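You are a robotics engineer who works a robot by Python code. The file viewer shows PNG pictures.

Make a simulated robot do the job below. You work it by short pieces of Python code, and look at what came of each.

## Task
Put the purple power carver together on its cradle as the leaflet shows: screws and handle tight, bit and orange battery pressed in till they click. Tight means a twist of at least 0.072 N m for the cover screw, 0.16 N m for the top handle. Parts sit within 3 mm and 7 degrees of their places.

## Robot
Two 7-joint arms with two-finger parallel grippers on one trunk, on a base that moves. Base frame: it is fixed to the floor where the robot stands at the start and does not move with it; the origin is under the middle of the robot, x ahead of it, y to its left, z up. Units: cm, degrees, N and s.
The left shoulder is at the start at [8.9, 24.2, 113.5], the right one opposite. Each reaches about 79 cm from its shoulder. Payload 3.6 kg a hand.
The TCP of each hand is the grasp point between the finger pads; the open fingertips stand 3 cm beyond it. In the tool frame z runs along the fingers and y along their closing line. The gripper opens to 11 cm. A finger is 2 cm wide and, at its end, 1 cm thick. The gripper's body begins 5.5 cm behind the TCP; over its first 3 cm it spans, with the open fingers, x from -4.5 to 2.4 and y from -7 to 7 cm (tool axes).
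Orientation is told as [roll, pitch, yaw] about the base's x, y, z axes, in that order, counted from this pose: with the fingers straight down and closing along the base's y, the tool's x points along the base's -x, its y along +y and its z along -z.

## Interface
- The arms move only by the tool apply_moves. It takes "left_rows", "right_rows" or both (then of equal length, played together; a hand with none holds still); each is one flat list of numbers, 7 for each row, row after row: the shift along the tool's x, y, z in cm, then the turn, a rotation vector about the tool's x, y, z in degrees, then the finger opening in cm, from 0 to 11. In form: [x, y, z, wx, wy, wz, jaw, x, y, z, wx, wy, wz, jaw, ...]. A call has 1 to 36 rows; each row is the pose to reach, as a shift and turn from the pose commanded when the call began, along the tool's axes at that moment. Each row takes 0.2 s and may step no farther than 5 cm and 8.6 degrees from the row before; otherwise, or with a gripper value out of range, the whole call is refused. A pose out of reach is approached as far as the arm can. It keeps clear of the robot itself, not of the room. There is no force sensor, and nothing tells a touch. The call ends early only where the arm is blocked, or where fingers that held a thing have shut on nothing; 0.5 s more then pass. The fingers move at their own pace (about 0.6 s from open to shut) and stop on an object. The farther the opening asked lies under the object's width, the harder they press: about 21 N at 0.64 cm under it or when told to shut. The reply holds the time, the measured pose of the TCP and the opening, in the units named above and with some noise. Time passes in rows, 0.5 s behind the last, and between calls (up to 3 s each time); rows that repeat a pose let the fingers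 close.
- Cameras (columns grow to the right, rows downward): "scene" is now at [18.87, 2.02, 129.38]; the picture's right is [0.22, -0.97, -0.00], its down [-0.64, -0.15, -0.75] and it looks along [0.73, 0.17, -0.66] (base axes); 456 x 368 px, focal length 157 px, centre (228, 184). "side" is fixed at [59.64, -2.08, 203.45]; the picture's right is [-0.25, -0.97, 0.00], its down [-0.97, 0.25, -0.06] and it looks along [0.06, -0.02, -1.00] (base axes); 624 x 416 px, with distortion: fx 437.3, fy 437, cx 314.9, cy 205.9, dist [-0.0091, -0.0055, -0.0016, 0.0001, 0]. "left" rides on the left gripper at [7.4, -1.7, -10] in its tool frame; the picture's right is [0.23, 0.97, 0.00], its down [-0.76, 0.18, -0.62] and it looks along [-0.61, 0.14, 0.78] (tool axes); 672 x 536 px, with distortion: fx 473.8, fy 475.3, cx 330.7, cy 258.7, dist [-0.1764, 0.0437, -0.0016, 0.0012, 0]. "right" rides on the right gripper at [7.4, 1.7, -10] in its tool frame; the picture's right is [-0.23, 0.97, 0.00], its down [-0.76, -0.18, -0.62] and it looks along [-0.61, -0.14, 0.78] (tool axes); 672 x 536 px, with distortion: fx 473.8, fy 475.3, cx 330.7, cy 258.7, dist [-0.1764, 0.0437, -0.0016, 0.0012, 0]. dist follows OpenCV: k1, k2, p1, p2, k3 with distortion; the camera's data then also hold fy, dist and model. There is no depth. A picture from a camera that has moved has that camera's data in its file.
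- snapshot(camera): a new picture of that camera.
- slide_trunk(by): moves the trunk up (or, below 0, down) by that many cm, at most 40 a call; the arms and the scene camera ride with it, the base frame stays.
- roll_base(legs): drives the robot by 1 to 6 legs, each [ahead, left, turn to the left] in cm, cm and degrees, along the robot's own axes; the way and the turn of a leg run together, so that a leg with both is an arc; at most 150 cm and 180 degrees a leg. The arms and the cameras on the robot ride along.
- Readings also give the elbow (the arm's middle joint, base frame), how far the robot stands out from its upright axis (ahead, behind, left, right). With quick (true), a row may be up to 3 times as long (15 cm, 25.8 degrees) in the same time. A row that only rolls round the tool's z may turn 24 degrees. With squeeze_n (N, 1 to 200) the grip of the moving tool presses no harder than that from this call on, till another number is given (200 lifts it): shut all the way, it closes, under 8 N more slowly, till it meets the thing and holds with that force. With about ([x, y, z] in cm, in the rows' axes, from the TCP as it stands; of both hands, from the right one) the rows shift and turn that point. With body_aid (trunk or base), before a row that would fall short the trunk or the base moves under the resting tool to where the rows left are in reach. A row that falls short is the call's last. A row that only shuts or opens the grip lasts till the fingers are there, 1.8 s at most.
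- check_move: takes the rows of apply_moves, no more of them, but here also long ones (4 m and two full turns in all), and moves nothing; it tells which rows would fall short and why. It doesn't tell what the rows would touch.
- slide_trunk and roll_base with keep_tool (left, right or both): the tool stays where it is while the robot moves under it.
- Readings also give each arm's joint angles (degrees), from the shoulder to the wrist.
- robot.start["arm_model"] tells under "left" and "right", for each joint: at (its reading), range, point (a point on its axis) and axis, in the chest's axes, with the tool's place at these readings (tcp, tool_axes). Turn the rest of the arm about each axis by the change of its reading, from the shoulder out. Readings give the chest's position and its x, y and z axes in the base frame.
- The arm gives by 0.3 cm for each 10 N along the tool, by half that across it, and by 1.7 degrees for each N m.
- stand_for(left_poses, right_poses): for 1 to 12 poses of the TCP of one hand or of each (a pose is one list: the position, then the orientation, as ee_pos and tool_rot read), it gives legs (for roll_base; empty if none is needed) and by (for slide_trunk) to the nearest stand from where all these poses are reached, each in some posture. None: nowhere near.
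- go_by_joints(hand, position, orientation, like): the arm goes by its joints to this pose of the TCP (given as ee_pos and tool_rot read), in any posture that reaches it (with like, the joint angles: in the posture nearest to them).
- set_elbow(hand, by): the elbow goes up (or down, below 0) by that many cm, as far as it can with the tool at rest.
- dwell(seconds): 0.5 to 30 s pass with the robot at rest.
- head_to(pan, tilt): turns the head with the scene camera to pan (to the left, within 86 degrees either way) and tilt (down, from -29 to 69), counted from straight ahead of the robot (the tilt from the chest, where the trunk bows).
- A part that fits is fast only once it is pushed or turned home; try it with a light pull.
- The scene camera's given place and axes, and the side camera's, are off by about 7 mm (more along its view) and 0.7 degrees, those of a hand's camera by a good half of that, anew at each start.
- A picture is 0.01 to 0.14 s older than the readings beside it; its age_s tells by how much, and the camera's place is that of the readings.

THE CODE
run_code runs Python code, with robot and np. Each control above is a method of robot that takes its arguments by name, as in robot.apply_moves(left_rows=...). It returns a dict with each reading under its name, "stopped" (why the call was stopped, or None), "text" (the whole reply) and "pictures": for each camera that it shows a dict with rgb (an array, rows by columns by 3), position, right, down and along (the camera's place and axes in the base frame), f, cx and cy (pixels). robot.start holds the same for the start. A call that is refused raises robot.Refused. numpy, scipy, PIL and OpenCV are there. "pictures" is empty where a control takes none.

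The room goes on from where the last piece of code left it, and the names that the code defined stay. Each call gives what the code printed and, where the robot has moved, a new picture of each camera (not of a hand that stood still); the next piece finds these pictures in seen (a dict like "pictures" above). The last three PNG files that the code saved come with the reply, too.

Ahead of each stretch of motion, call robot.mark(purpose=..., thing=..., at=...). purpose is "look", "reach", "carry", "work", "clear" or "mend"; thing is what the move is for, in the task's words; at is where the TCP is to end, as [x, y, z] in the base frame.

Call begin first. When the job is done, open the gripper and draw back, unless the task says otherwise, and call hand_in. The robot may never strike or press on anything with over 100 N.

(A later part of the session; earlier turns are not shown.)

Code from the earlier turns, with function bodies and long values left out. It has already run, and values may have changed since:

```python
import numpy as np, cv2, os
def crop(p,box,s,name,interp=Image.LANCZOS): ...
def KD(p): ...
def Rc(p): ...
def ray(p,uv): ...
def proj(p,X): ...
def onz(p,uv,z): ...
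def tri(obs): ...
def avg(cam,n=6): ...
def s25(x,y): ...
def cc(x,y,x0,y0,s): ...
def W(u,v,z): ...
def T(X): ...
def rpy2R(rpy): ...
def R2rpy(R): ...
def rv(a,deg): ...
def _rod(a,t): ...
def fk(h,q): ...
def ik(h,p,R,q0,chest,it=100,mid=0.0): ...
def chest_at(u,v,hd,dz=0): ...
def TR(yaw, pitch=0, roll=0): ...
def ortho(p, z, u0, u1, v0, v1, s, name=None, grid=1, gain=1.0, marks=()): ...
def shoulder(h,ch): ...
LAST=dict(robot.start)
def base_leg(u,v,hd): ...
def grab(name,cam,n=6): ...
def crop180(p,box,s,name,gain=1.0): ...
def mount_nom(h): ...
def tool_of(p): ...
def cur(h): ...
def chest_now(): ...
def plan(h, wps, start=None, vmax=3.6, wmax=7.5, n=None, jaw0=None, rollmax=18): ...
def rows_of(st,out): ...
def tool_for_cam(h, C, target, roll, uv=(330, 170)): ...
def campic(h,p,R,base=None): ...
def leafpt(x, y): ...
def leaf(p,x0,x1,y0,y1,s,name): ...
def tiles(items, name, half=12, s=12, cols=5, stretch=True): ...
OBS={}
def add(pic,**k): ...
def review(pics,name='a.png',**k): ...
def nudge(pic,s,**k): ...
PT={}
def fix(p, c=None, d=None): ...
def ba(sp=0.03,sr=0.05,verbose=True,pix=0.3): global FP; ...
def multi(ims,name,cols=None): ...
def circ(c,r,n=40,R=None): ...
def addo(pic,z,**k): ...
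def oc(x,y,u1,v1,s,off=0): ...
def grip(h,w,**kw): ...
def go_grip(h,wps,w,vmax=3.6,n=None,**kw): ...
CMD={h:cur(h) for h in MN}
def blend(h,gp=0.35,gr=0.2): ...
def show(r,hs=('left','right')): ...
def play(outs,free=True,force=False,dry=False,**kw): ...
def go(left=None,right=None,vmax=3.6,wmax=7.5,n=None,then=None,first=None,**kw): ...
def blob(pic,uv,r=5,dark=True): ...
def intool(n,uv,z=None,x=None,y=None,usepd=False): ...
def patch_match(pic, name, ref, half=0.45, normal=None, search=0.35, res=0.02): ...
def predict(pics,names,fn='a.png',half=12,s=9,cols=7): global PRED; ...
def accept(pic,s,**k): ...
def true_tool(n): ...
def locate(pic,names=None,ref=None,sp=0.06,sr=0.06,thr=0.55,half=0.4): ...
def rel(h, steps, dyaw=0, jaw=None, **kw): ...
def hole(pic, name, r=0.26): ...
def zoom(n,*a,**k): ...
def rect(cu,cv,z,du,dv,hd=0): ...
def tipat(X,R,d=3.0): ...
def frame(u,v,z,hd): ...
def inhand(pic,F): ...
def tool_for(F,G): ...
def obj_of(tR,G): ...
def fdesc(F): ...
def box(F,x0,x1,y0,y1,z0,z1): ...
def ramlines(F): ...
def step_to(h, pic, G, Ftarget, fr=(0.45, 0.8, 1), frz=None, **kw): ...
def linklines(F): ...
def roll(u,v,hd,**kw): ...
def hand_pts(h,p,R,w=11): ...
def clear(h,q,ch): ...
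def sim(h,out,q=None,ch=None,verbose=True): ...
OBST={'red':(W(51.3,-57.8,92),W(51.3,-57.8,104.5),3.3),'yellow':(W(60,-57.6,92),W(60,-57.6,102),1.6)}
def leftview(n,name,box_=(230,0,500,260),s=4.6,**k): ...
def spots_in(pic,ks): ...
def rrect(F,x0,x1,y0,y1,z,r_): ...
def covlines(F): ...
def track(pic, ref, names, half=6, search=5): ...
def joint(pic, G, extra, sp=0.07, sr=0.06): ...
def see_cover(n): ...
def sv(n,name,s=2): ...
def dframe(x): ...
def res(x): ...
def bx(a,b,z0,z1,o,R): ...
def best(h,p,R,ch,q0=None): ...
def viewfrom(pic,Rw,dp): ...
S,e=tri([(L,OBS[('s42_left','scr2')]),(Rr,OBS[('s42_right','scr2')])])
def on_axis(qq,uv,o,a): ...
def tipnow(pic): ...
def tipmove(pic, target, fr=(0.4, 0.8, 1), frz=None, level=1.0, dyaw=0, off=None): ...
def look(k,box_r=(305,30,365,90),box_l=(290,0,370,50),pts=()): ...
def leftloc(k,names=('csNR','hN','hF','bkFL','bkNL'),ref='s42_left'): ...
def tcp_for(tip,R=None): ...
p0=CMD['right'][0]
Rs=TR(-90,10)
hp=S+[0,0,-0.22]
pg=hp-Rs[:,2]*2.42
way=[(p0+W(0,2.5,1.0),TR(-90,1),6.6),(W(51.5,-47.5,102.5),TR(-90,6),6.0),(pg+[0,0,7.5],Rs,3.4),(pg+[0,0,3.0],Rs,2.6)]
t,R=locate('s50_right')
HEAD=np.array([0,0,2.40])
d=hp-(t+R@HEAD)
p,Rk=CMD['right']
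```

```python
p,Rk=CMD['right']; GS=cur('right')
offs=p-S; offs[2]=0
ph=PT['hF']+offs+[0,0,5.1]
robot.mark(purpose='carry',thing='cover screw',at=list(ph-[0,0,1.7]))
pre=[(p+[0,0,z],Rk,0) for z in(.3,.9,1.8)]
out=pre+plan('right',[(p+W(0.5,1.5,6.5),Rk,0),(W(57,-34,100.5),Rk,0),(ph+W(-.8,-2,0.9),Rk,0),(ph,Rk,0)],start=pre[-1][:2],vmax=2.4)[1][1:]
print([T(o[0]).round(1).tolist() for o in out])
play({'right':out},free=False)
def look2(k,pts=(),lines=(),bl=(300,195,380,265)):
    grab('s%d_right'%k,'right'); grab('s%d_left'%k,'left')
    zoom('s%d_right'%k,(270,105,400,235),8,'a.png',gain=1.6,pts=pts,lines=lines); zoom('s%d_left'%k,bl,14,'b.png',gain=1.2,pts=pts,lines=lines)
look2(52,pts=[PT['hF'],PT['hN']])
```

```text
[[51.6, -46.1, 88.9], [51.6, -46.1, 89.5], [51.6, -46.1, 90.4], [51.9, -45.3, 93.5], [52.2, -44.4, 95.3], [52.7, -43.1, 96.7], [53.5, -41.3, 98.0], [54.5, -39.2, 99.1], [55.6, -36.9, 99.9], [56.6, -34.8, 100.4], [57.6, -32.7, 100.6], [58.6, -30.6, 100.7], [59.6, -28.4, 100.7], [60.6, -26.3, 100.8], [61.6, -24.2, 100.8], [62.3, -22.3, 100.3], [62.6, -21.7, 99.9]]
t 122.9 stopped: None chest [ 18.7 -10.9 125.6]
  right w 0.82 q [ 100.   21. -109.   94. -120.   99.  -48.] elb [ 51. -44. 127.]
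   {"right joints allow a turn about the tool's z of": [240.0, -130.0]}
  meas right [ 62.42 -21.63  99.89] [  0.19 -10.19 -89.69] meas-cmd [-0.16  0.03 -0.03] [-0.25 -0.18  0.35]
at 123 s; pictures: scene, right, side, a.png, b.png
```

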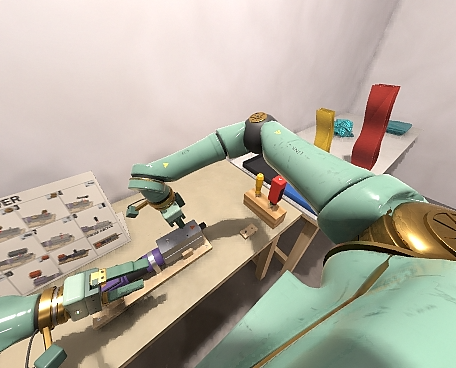

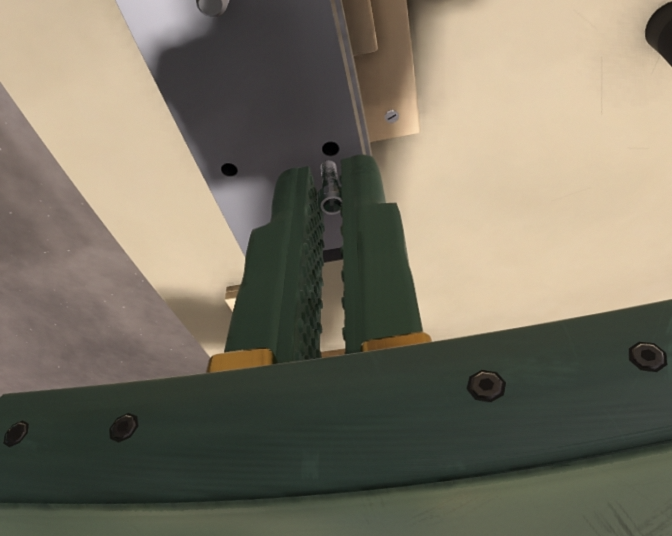

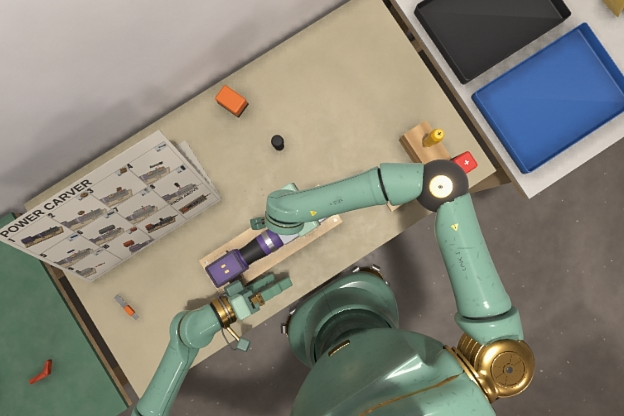

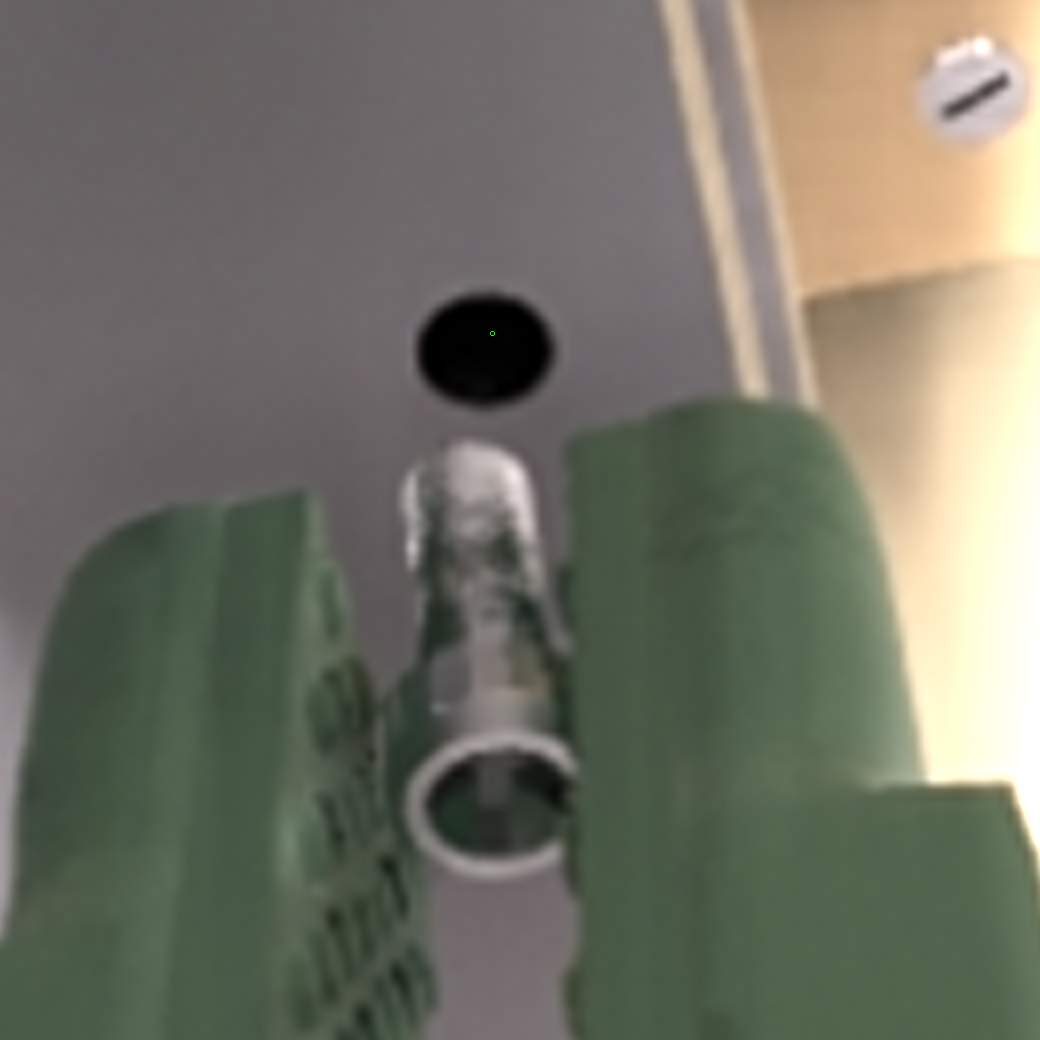

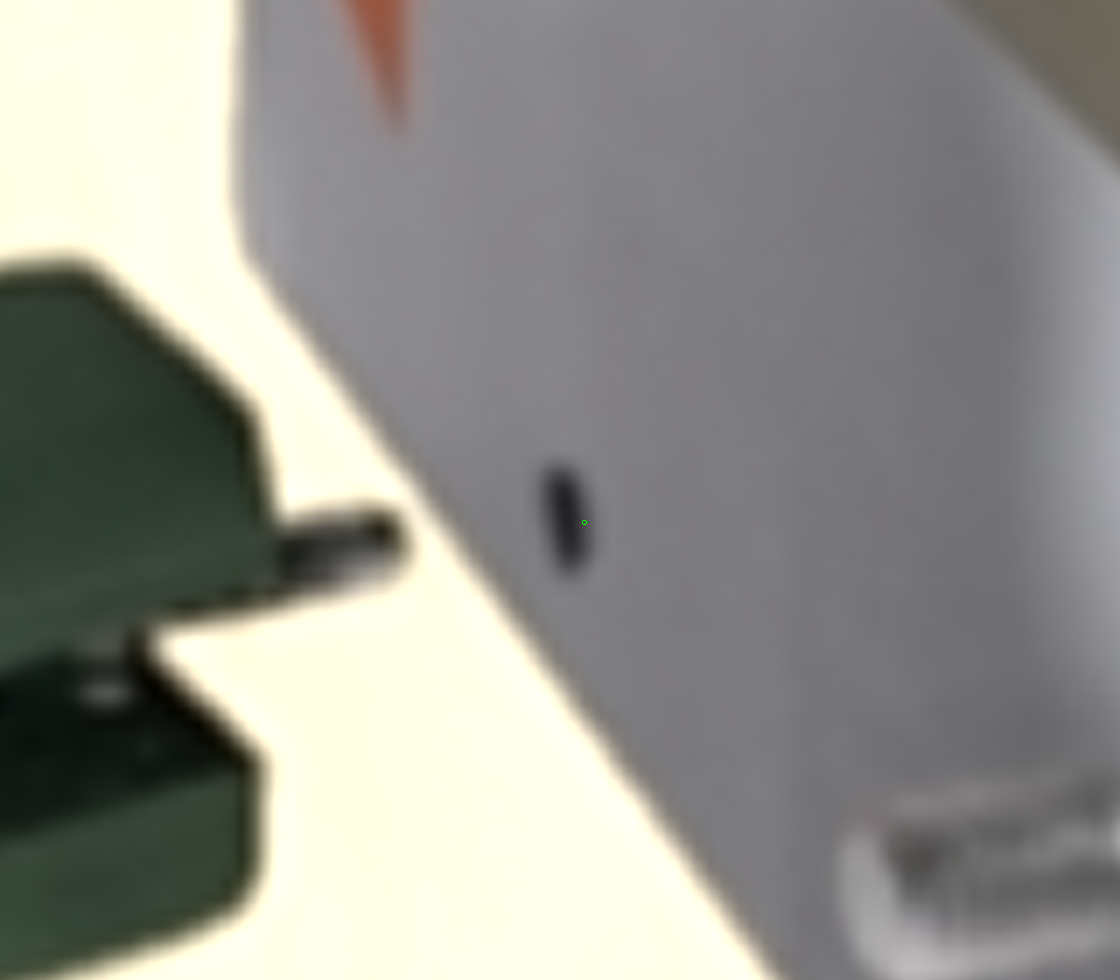

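```python
def holes(pic,names=('hN','hF')):
    for n in names: hole(pic,n,r=0.3)
holes('s52_right'); add('s52_right',csFR=cc(975,97,270,105,8)); print(OBS[('s52_right','hF')],cc(485,350,270,105,8))
locate('s52_right'); L52=leftloc(52); R52=fix('s52_right')
for n in('hN','hF'):
    X,e=tri([(L52,OBS[('s52_left',n)]),(R52,OBS[('s52_right',n)])]); print(n,T(X),e); PT[n]=X
locate('s52_right'); locate('s52_left'); L52,R52=fix('s52_left'),fix('s52_right')
X,e=tri([(L52,cc(390,541,300,195,14)),(R52,cc(471,491,270,105,8))]); print('tip',T(X),e,T(X-PT['hF']))
t,R=true_tool('s52_right'); ST=R.T@(X-t); print(ST)
add('s51_right',scr1=blob('s51_right',(300,101),r=9,dark=False)); print(OBS[('s51_right','scr1')])
t1,R1=locate('s51_right'); H=onz(fix('s51_right'),cc(573,527,250,130,7),S[2]); SH=R1.T@(H-t1); print('head',T(H),SH,intool('s52_right',cc(497,803,270,105,8),z=SH[2]))
a=R@(SH-ST); print('len',np.linalg.norm(a),'lean',np.degrees(T(a/np.linalg.norm(a))[:2]))
```

```text
[330.196 148.318] (330.125, 148.25)
  located s52_right [ 62.461 -21.588  99.847] [  0.2  -10.18 -89.69] res {'hN': 0.0, 'hF': 0.1, 'csFR': 0.1}
  located s52_left [ 51.625  -5.686 102.24 ] [-67.92  -8.66  -8.32] res {'csNR': 0.7, 'hN': 0.2, 'hF': 0.5, 'bkFL': 0.2, 'bkNL': 1.0}
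hN [ 58.825 -22.061  94.836] [array([0., 0.]), array([-0.,  0.])]
hF [ 62.519 -22.081  94.841] [array([0.1, 0.2]), array([-0.2,  0.4])]
  located s52_right [ 62.453 -21.599  99.844] [  0.21 -10.17 -89.69] res {'hN': 0.2, 'hF': 0.2, 'csFR': 0.1}
  located s52_left [ 51.628  -5.688 102.251] [-67.9   -8.67  -8.33] res {'csNR': 0.6, 'hN': 0.2, 'hF': 0.3, 'bkFL': 0.2, 'bkNL': 1.0}
tip [ 62.431 -22.028  95.853] [array([0., 0.]), array([-0. ,  0.1])] [-0.088  0.053  1.012]
[ 0.282 -0.038  4.004]
[294.917 106.953]
  located s51_right [ 51.747 -45.952  88.5  ] [  0.19 -10.21 -90.09] res {'scr1': 0.1}
head [ 51.757 -46.326  86.466] [-0.007  0.004  2.068] [-0.012  0.011  2.068]
len 1.9575779433821898 lean [1.032 1.666]
at 123 s; pictures: none, as the robot has not moved
```

```python
del OBS[('s51_right','scr1')]
tipmove('s52_right',PT['hF']+W(-0.02,0.01,0.2),fr=(.7,1,1),frz=(.35,.8,1),level=0,off=ST)
def meas(k,hn,off,names=('hN','csFR'),ref='s52_right'):
    n='s%d_right'%k; t,R=locate(n,list(names),ref); X=t+R@off; print('  tip-hole',T(X-PT[hn]).round(3)); return X
look2(53); X=meas(53,'hF',ST); leftloc(53)
ln=[(circ(X,.25),1),(circ(PT['hF'],.3),2)]
zoom('s53_right',(300,135,370,220),12,'a.png',gain=1.6,lines=ln); zoom('s53_left',(315,215,360,250),22,'b.png',gain=1.2,lines=ln)
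```

```text
tip step [ 0.068 -0.043 -0.812] level [ 0.  0. -0.]
t 123.7 stopped: None chest [ 18.8 -10.9 125.6]
  right w 0.82 q [  99.   21. -109.   94. -120.   98.  -48.] elb [ 51. -43. 127.]
   {"right joints allow a turn about the tool's z of": [240.0, -130.0]}
  meas right [ 62.53 -21.65  98.98] [  0.14 -10.08 -89.71] meas-cmd [-0.12  0.05 -0.13] [-0.14 -0.13  0.32]
  located s53_right [ 62.535 -21.636  99.089] [  0.16 -10.08 -89.69] res {'hN': 0.2, 'csFR': 0.3}
  tip-hole [-0.01   0.023  0.256]
  located s53_left [ 51.631  -5.683 102.235] [-67.91  -8.65  -8.33] res {'csNR': 0.6, 'hN': 0.1, 'hF': 0.5, 'bkFL': 0.3, 'bkNL': 1.6}
at 124 s; pictures: scene, right, side, a.png, b.png
```

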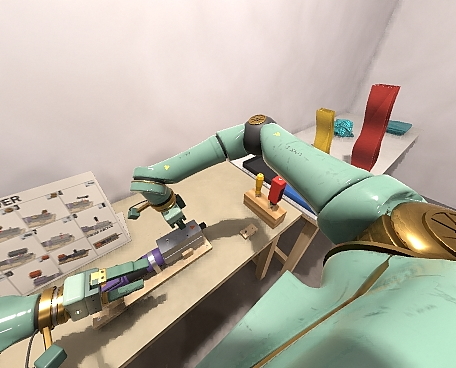

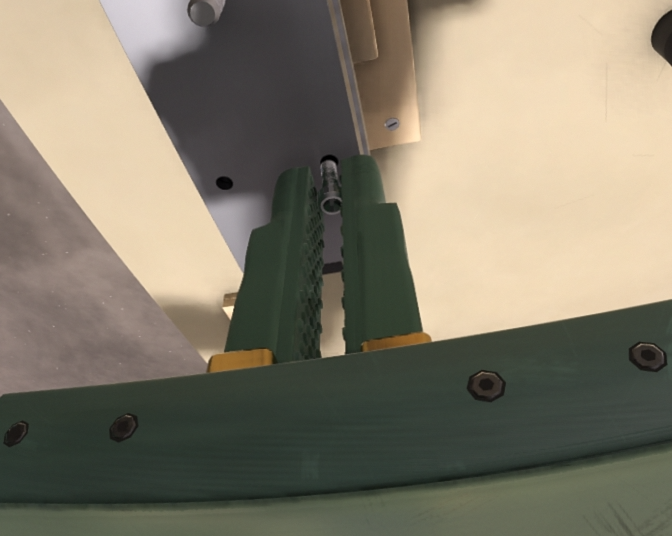

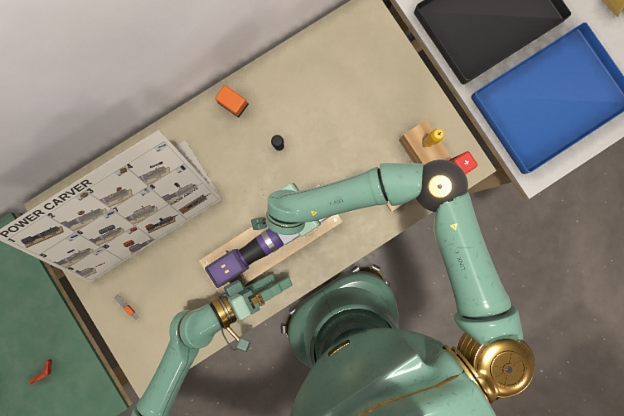

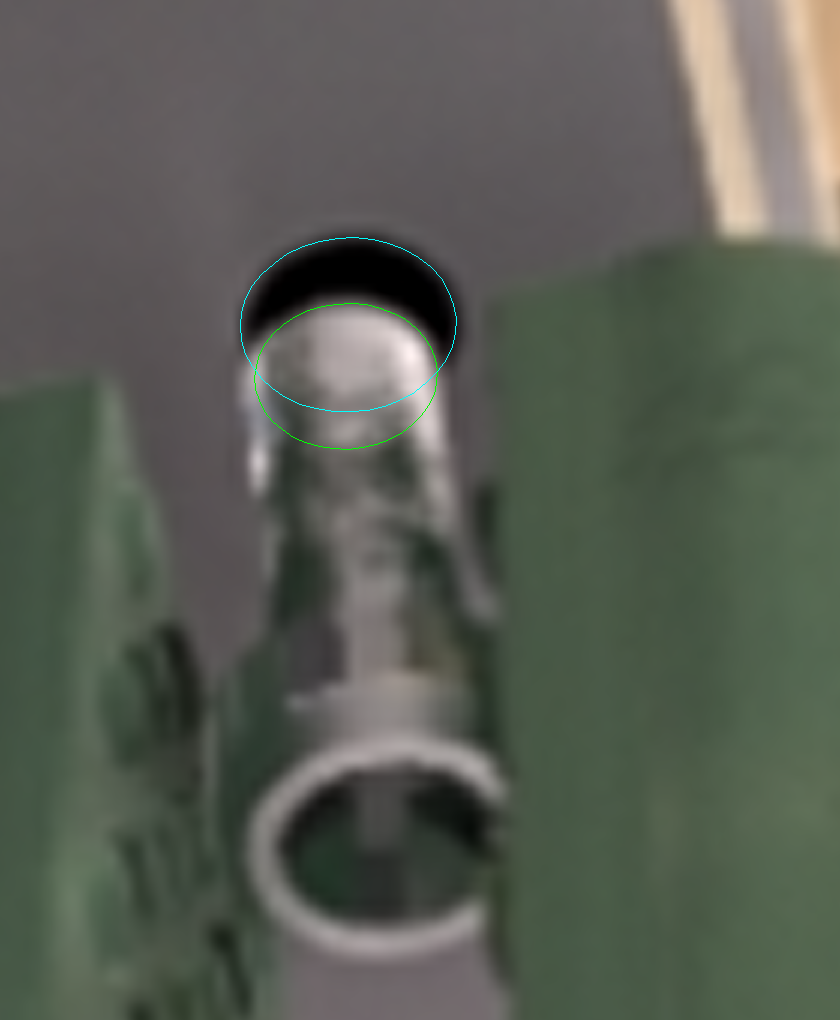

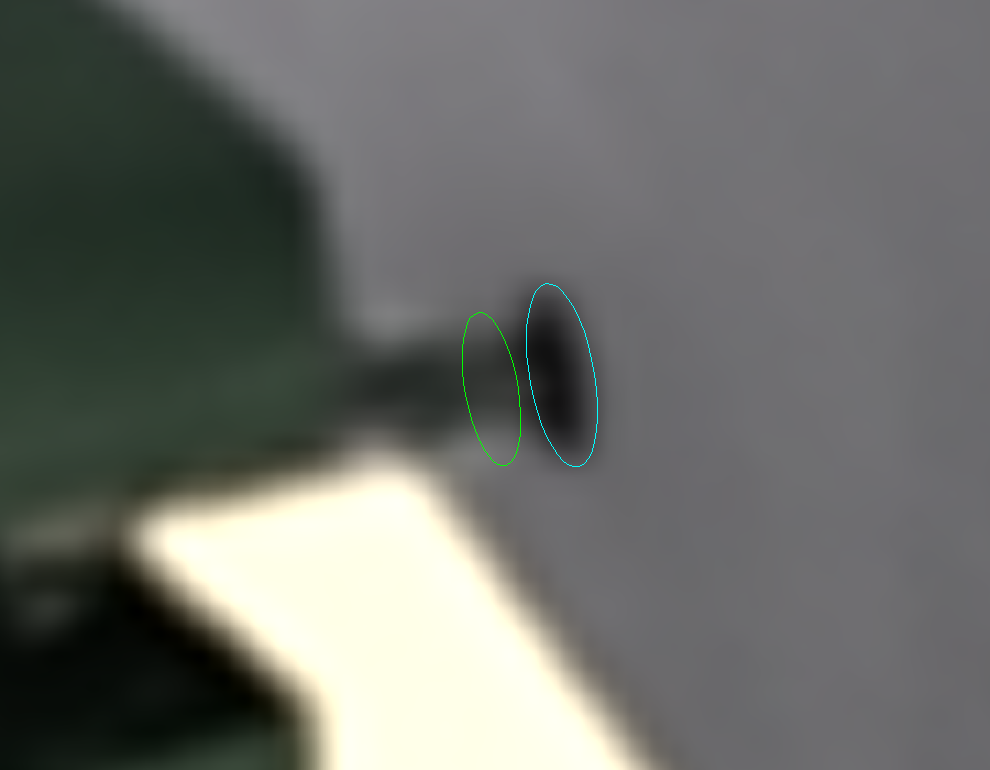

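```python
rel('right',[(0,-.005,-.2),(0,-.01,-.42),(0,-.015,-.6),(0,-.02,-.74)])
look2(54); X=meas(54,'hF',ST); leftloc(54,('csNR','hN','bkFL'))
ln=[(circ(X,.25),1),(circ(PT['hF'],.3),2)]
zoom('s54_right',(300,135,370,220),12,'a.png',gain=1.6,lines=ln); zoom('s54_left',(315,215,360,250),22,'b.png',gain=1.2,lines=ln)
```

```text
t 124.8 stopped: None chest [ 18.7 -10.9 125.6]
  right w 0.82 q [  98.   21. -110.   93. -121.   97.  -48.] elb [ 51. -44. 126.]
   {"right joints allow a turn about the tool's z of": [240.0, -130.0]}
  meas right [ 62.7  -21.73  98.3 ] [  0.12 -10.08 -89.61] meas-cmd [ 0.05 -0.01 -0.07] [-0.15 -0.11  0.41]
  located s54_right [ 62.577 -21.669  98.271] [  0.11 -10.09 -89.64] res {'hN': 0.1, 'csFR': 0.1}
  tip-hole [ 0.029 -0.011 -0.562]
  located s54_left [ 51.65   -5.716 102.24 ] [-67.91  -8.68  -8.3 ] res {'csNR': 0.3, 'hN': 0.3, 'bkFL': 0.2}
at 125 s; pictures: scene, right, side, a.png, b.png
```

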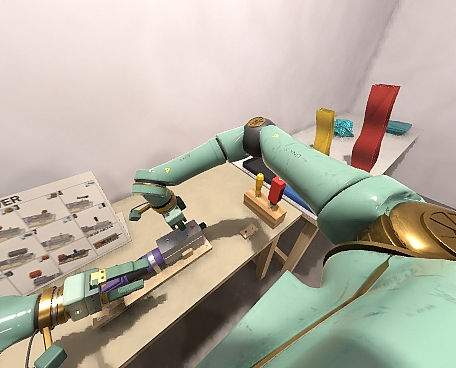

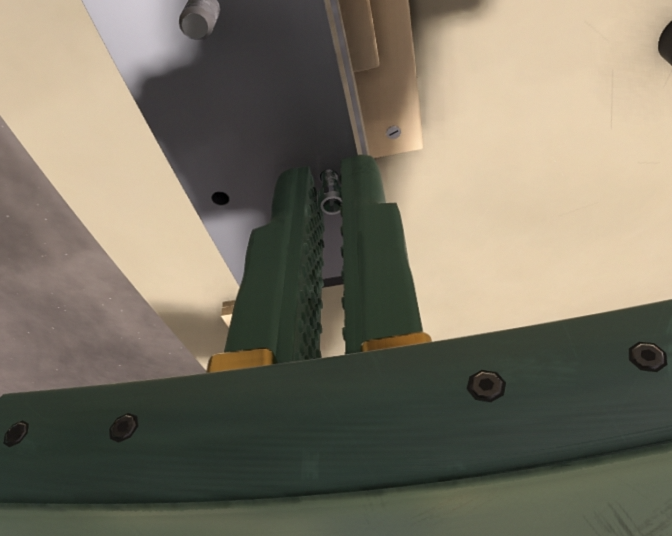

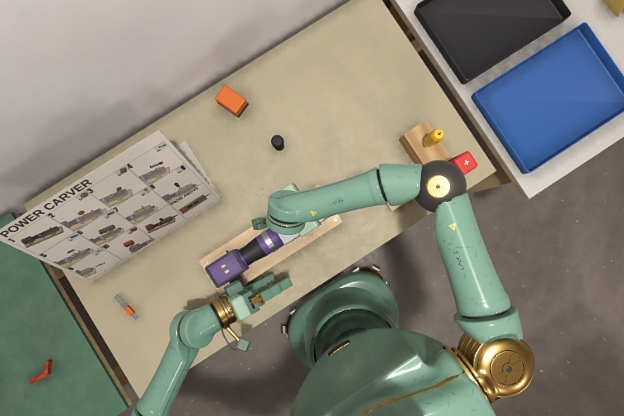

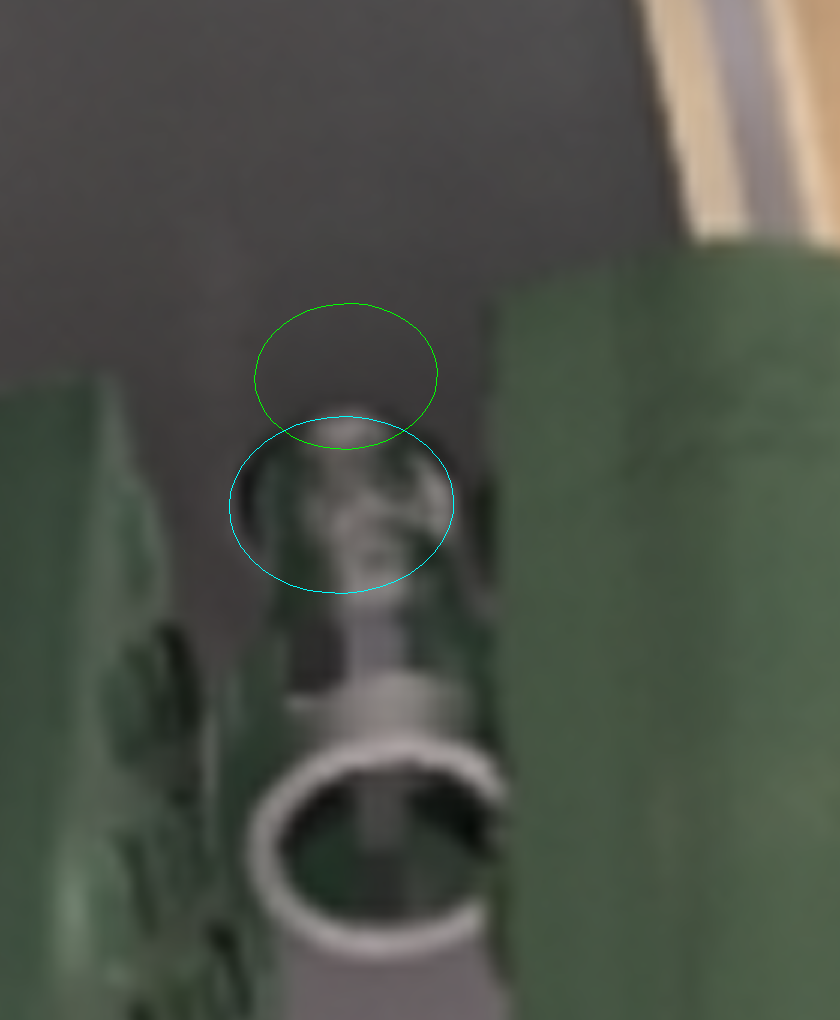

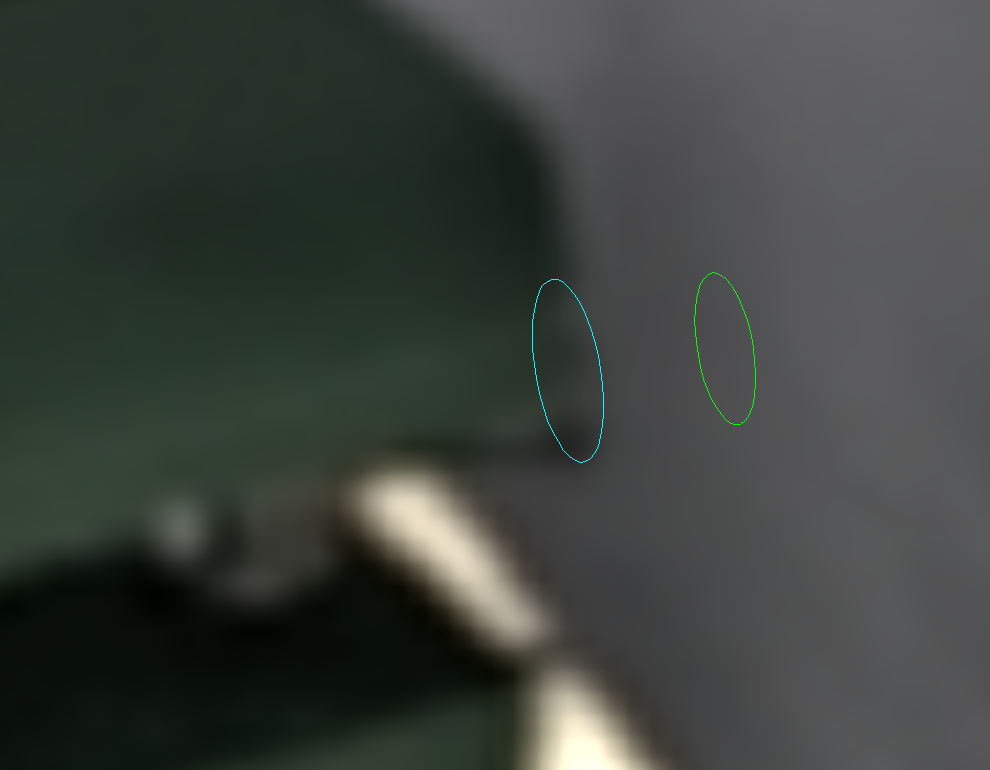

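```python
p,Rk=CMD['right']
play({'right':[(p+W(-.01,0,-.1),Rk,0),(p+W(-.02,0,-.18),Rk,0),(p+W(-.02,0,-.18),Rk,2.0)]},free=False)
look2(55); X=meas(55,'hF',ST); leftloc(55,('csNR','hN','bkFL'))
ln=[(circ(PT['hF'],.3),2)]
zoom('s55_right',(290,135,380,220),12,'a.png',gain=1.6,lines=ln); zoom('s55_left',(305,215,360,255),20,'b.png',gain=1.3,lines=ln)
```

```text
t 125.7 stopped: None chest [ 18.7 -10.9 125.6]
  right w 2.05 q [  98.   21. -110.   93. -121.   97.  -48.] elb [ 51. -44. 126.]
   {"right joints allow a turn about the tool's z of": [240.0, -130.0]}
  meas right [ 62.62 -21.62  98.19] [  0.13  -9.98 -89.54] meas-cmd [-0.02  0.1   0.01] [-0.04 -0.12  0.49]
  located s55_right [ 62.581 -21.702  98.185] [  0.12 -10.04 -89.56] res {'hN': 0.2, 'csFR': 0.3}
  tip-hole [ 0.034 -0.041 -0.647]
  located s55_left [ 51.633  -5.718 102.243] [-67.91  -8.68  -8.3 ] res {'csNR': 0.2, 'hN': 0.2, 'bkFL': 0.2}
at 126 s; pictures: scene, right, side, a.png, b.png
```

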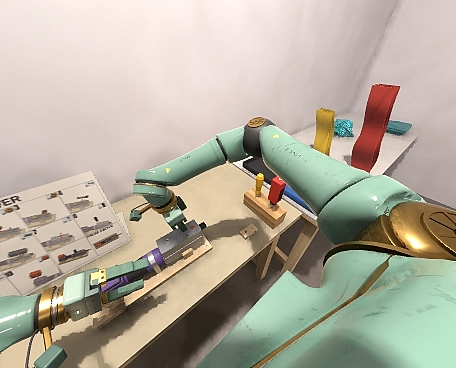

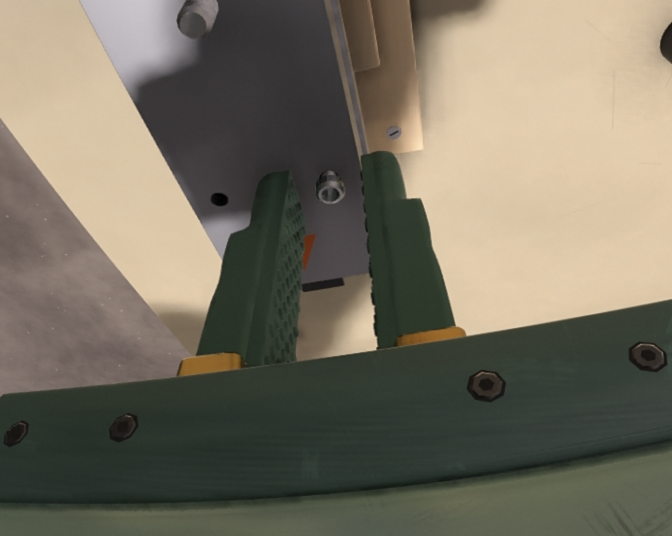

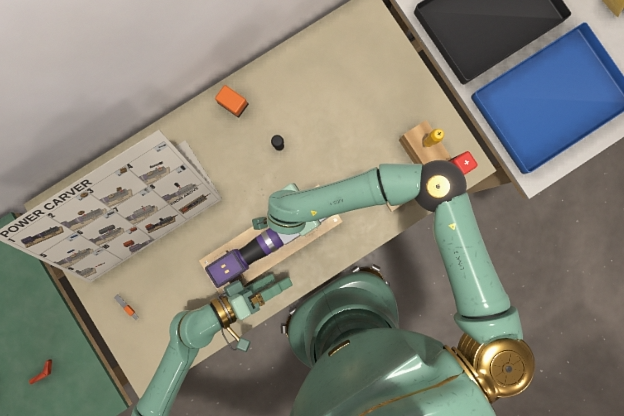

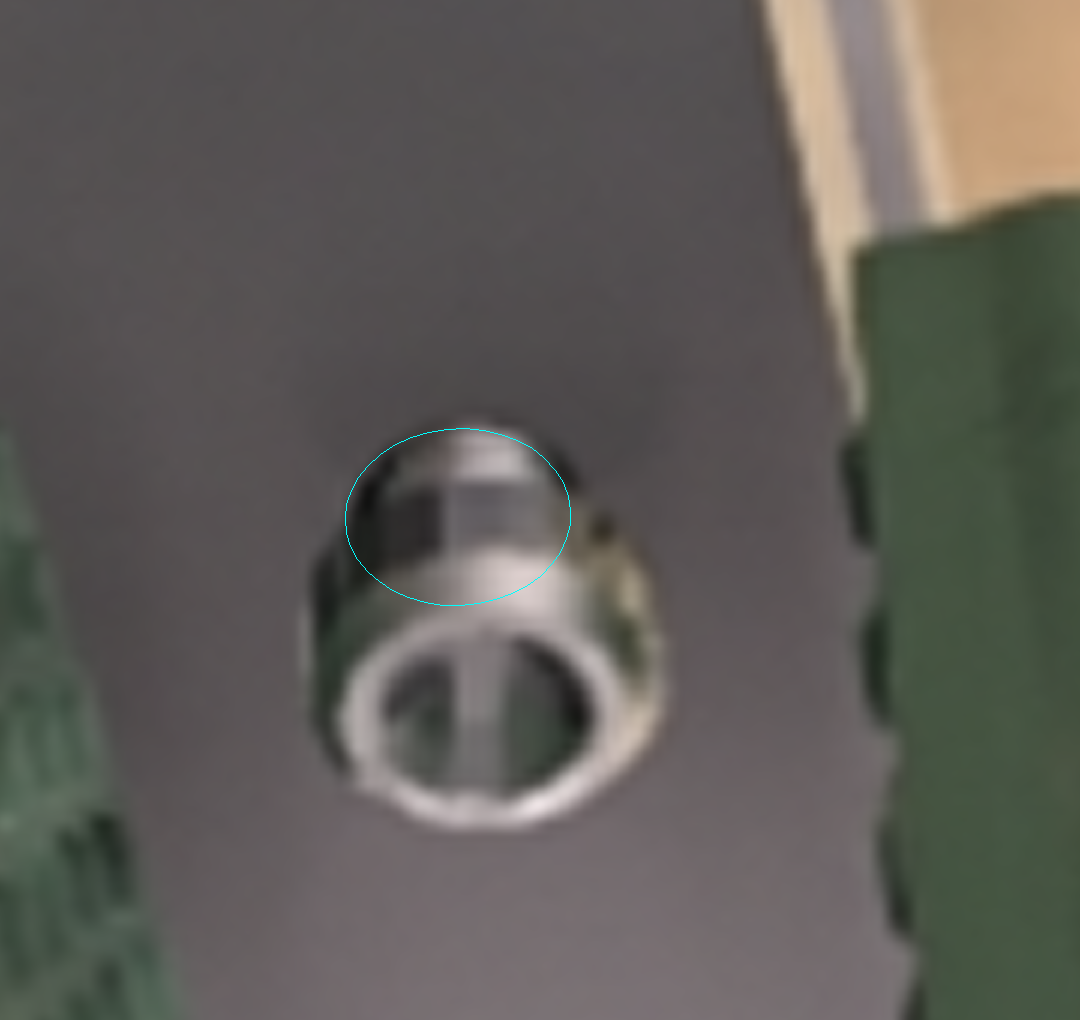

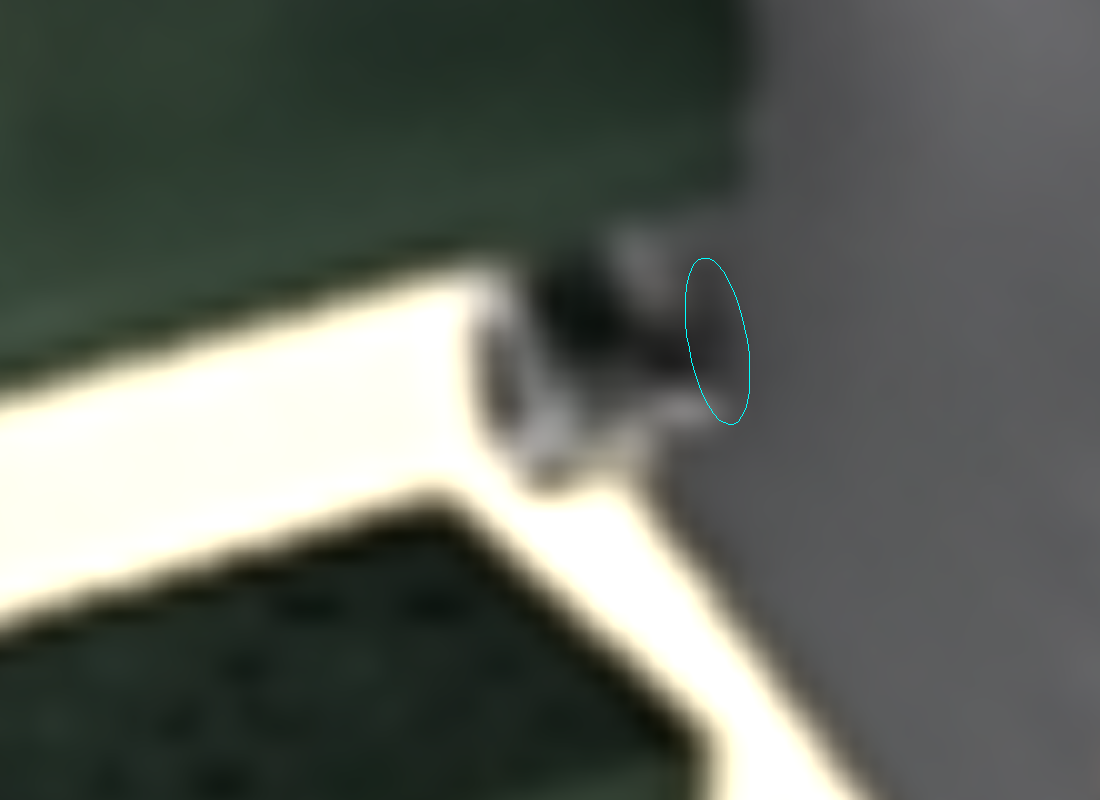

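```python
X,e=tri([(fix('s55_left'),cc(503,372,305,215,20)),(fix('s55_right'),cc(482,720,290,135,12))]); print('head F',T(X),e); PT['sF']=X
S1=onz(fix('s50_right'),OBS[('s50_right','scr1')],S[2]); print(T(S1)); PT['scr1']=S1
p,Rk=CMD['right']; hp1=S1+[0,0,-0.22]; pg1=hp1-Rk[:,2]*2.40
robot.mark(purpose='reach',thing='cover screw',at=list(pg1))
pre=[(p+[0,0,z],Rk,2.0) for z in(.6,1.7)]
out=pre+plan('right',[(p+W(-1,-2.5,3.0),Rk,2.0),(W(56,-34,99.5),Rk,2.4),(pg1+W(.5,1.2,5.5),Rk,2.4),(pg1+[0,0,2.2],Rk,2.4)],start=pre[-1][:2],vmax=2.8,jaw0=2.0)[1]
print([T(o[0]).round(1).tolist() for o in out]); sim('right',out)
play({'right':out},free=False)
grab('s56_right','right'); zoom('s56_right',(230,30,430,230),5.5,'a.png',pts=[PT['scr1'],PT['bkNL'],PT['bkFL']])
```

```text
head F [ 62.539 -22.13   95.628] [array([0.2, 0.2]), array([-0.2,  0.5])]
[ 51.577 -42.866  86.466]
[[62.6, -21.7, 98.8], [62.6, -21.7, 99.9], [62.4, -22.4, 100.4], [61.5, -24.5, 101.2], [60.3, -26.8, 101.0], [59.0, -29.1, 100.7], [57.5, -31.4, 100.2], [56.2, -33.6, 99.6], [55.0, -35.8, 98.8], [53.8, -38.0, 97.5], [52.7, -39.9, 95.8], [52.0, -41.4, 93.9], [51.7, -42.2, 91.7], [51.6, -42.5, 90.8]]
  sim right [  95.   60. -123.  121. -137.   84.  -47.] err 0.01 elbow [ 39. -61. 124.] min elbow z 124 clear {'red': 5.5, 'yellow': 12.1}
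t 128.9 stopped: None chest [ 18.7 -10.9 125.6]
  right w 2.34 q [  96.   60. -123.  121. -137.   85.  -47.] elb [ 39. -61. 124.]
   {"right joints allow a turn about the tool's z of": [240.0, -130.0]}
  meas right [ 51.53 -42.43  90.87] [ -0.01 -10.25 -90.04] meas-cmd [-0.05  0.02  0.06] [-0.31  0.02 -0.04]
at 129 s; pictures: scene, right, side, a.png
```

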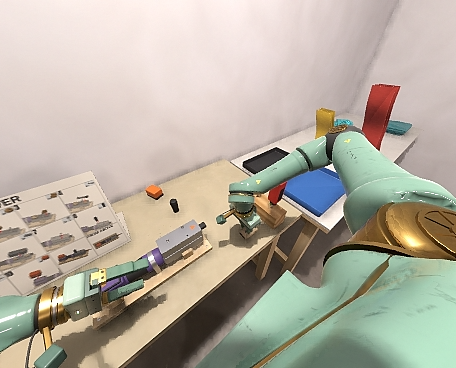

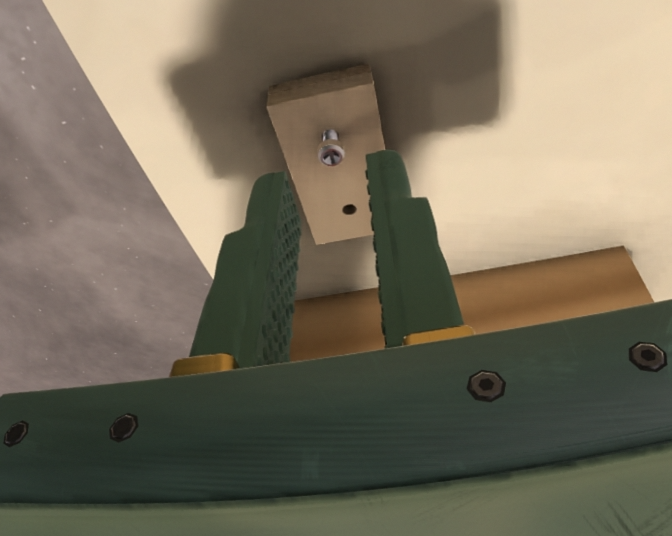

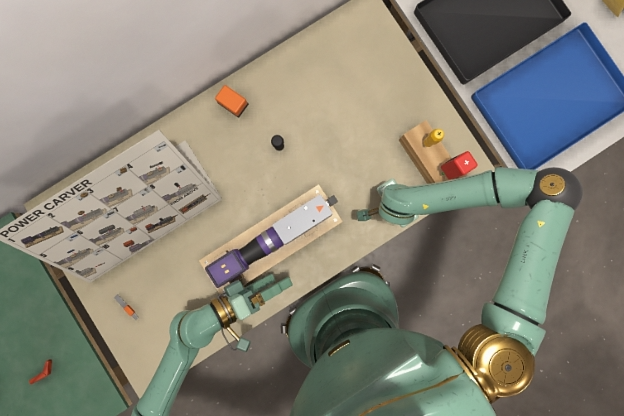

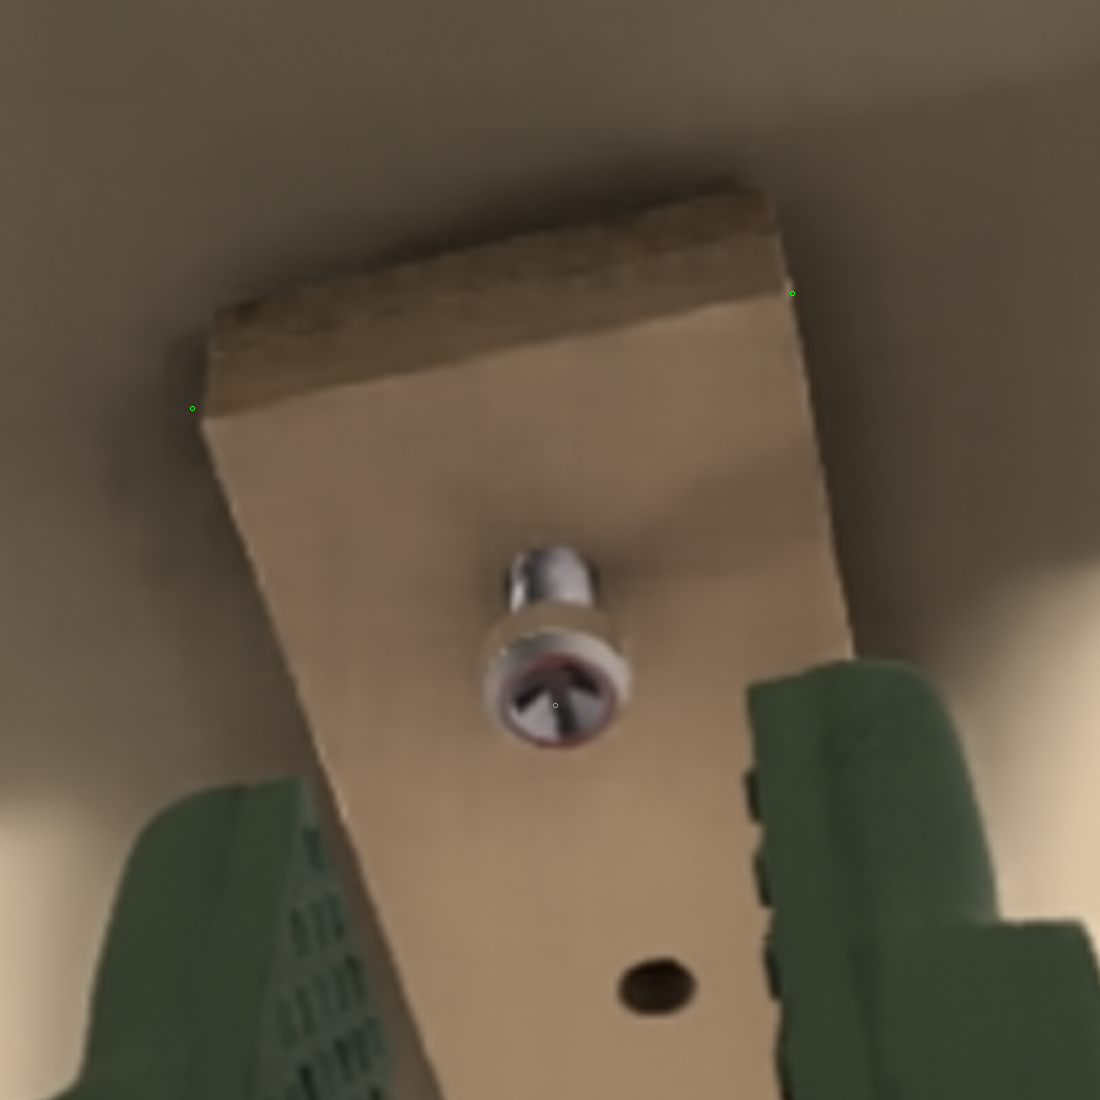

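```python
add('s56_right',scr1=cc(560,701,230,30,5.5))
t,R=locate('s56_right',['bkNR'],'s50_right')
d=hp1-(t+R@[0,0,2.45])-W(0.02,0,0); print(T(d))
p,Rk=CMD['right']
play({'right':[(p+d*[.8,.8,.3],Rk,2.1),(p+d*[1,1,.75],Rk,1.8),(p+d,Rk,1.8),(p+d,Rk,0)]},free=False,squeeze_n=10)
grab('s57_right','right'); zoom('s57_right',(250,100,410,260),7,'a.png',gain=1.6,pts=[PT['scr1']])
```

```text
located s56_right [ 51.499 -42.432  90.906] [ -0.02 -10.26 -90.05] res {'scr1': 0.1, 'bkNR': 0.2}
[ 0.06   0.002 -2.249]
t 130.9 stopped: None chest [ 18.7 -10.9 125.6]
  right w 0.84 q [  92.   59. -123.  118. -139.   82.  -46.] elb [ 39. -60. 123.]
   {"right joints allow a turn about the tool's z of": [240.0, -140.0]}
  meas right [ 51.63 -42.59  88.62] [  0.1  -10.08 -89.94] meas-cmd [-0.   -0.14  0.06] [-0.14 -0.09  0.09]
at 131 s; pictures: scene, right, side, a.png
```

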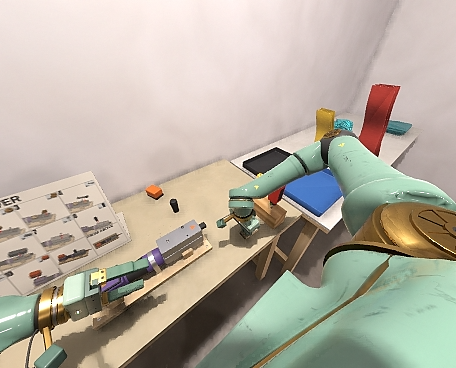

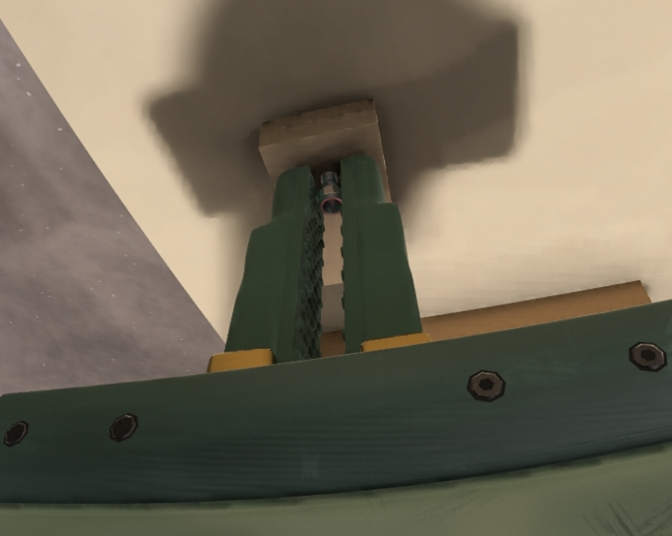

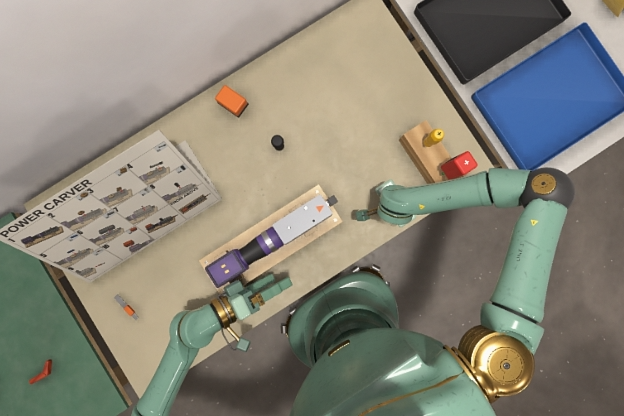

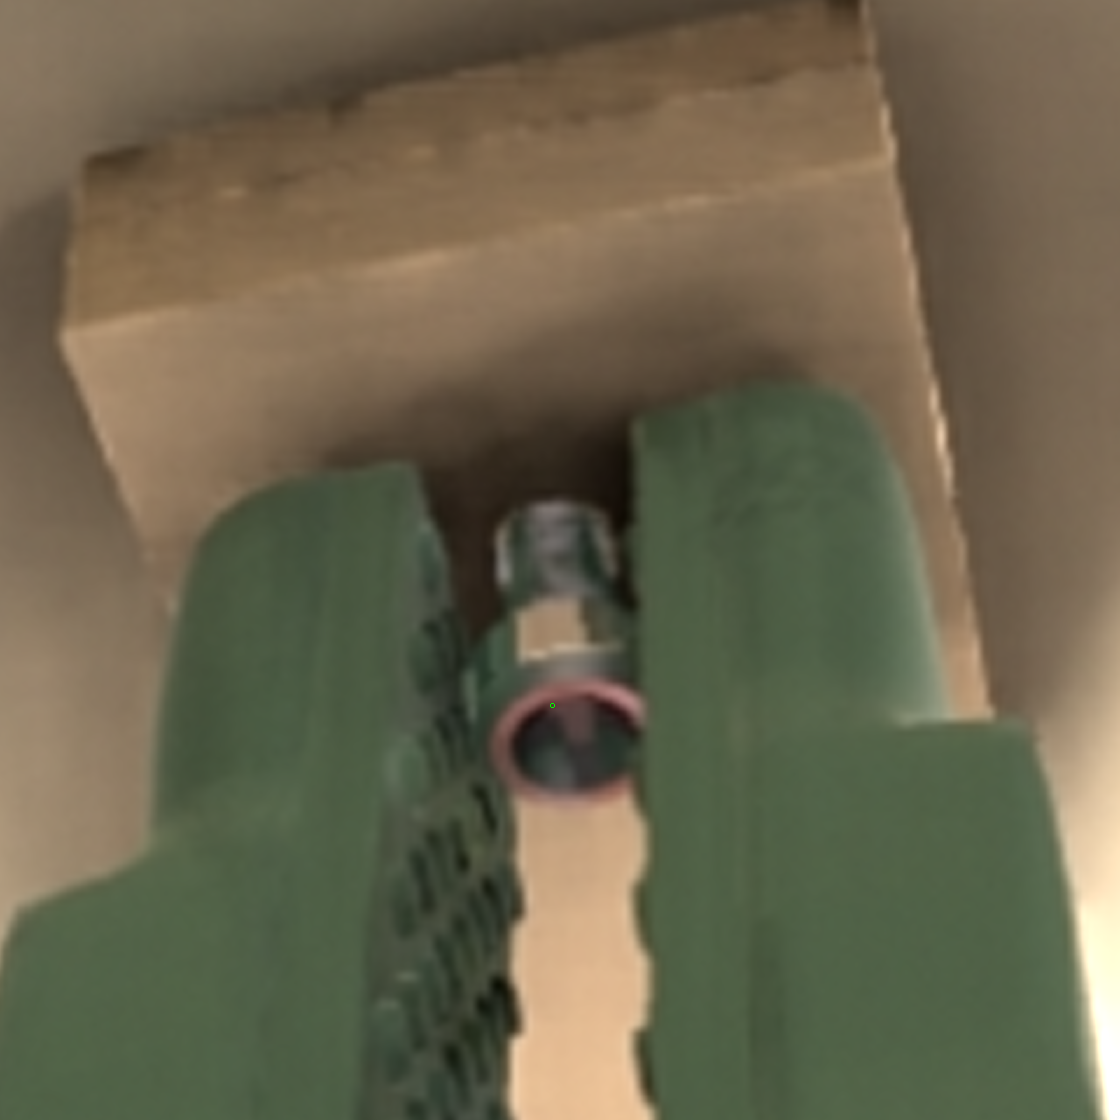

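```python
p,Rk=CMD['right']
ph=PT['hN']+[0,0,0.9]-Rk@ST+W(0.05,0,0)
robot.mark(purpose='carry',thing='cover screw',at=list(ph-[0,0,1.5]))
pre=[(p+[0,0,z],Rk,0) for z in(.3,.9,1.8)]
out=pre+plan('right',[(p+W(0.4,1.3,6.5),Rk,0),(W(55,-33,100.3),Rk,0),(ph+W(-.6,-2,0.9),Rk,0),(ph,Rk,0)],start=pre[-1][:2],vmax=2.4)[1][1:]
play({'right':out},free=False)
look2(58,pts=[PT['hF'],PT['hN']],bl=(300,150,380,245))
```

```text
t 134.3 stopped: None chest [ 18.7 -10.9 125.8]
  right w 0.84 q [ 100.   23. -109.  103. -122.   99.  -41.] elb [ 50. -45. 127.]
   {"right joints allow a turn about the tool's z of": [240.0, -140.0]}
  meas right [ 58.86 -21.65  99.59] [  0.03 -10.09 -90.1 ] meas-cmd [-0.05  0.   -0.14] [-0.15 -0.02 -0.09]
at 134 s; pictures: scene, right, side, a.png, b.png
```

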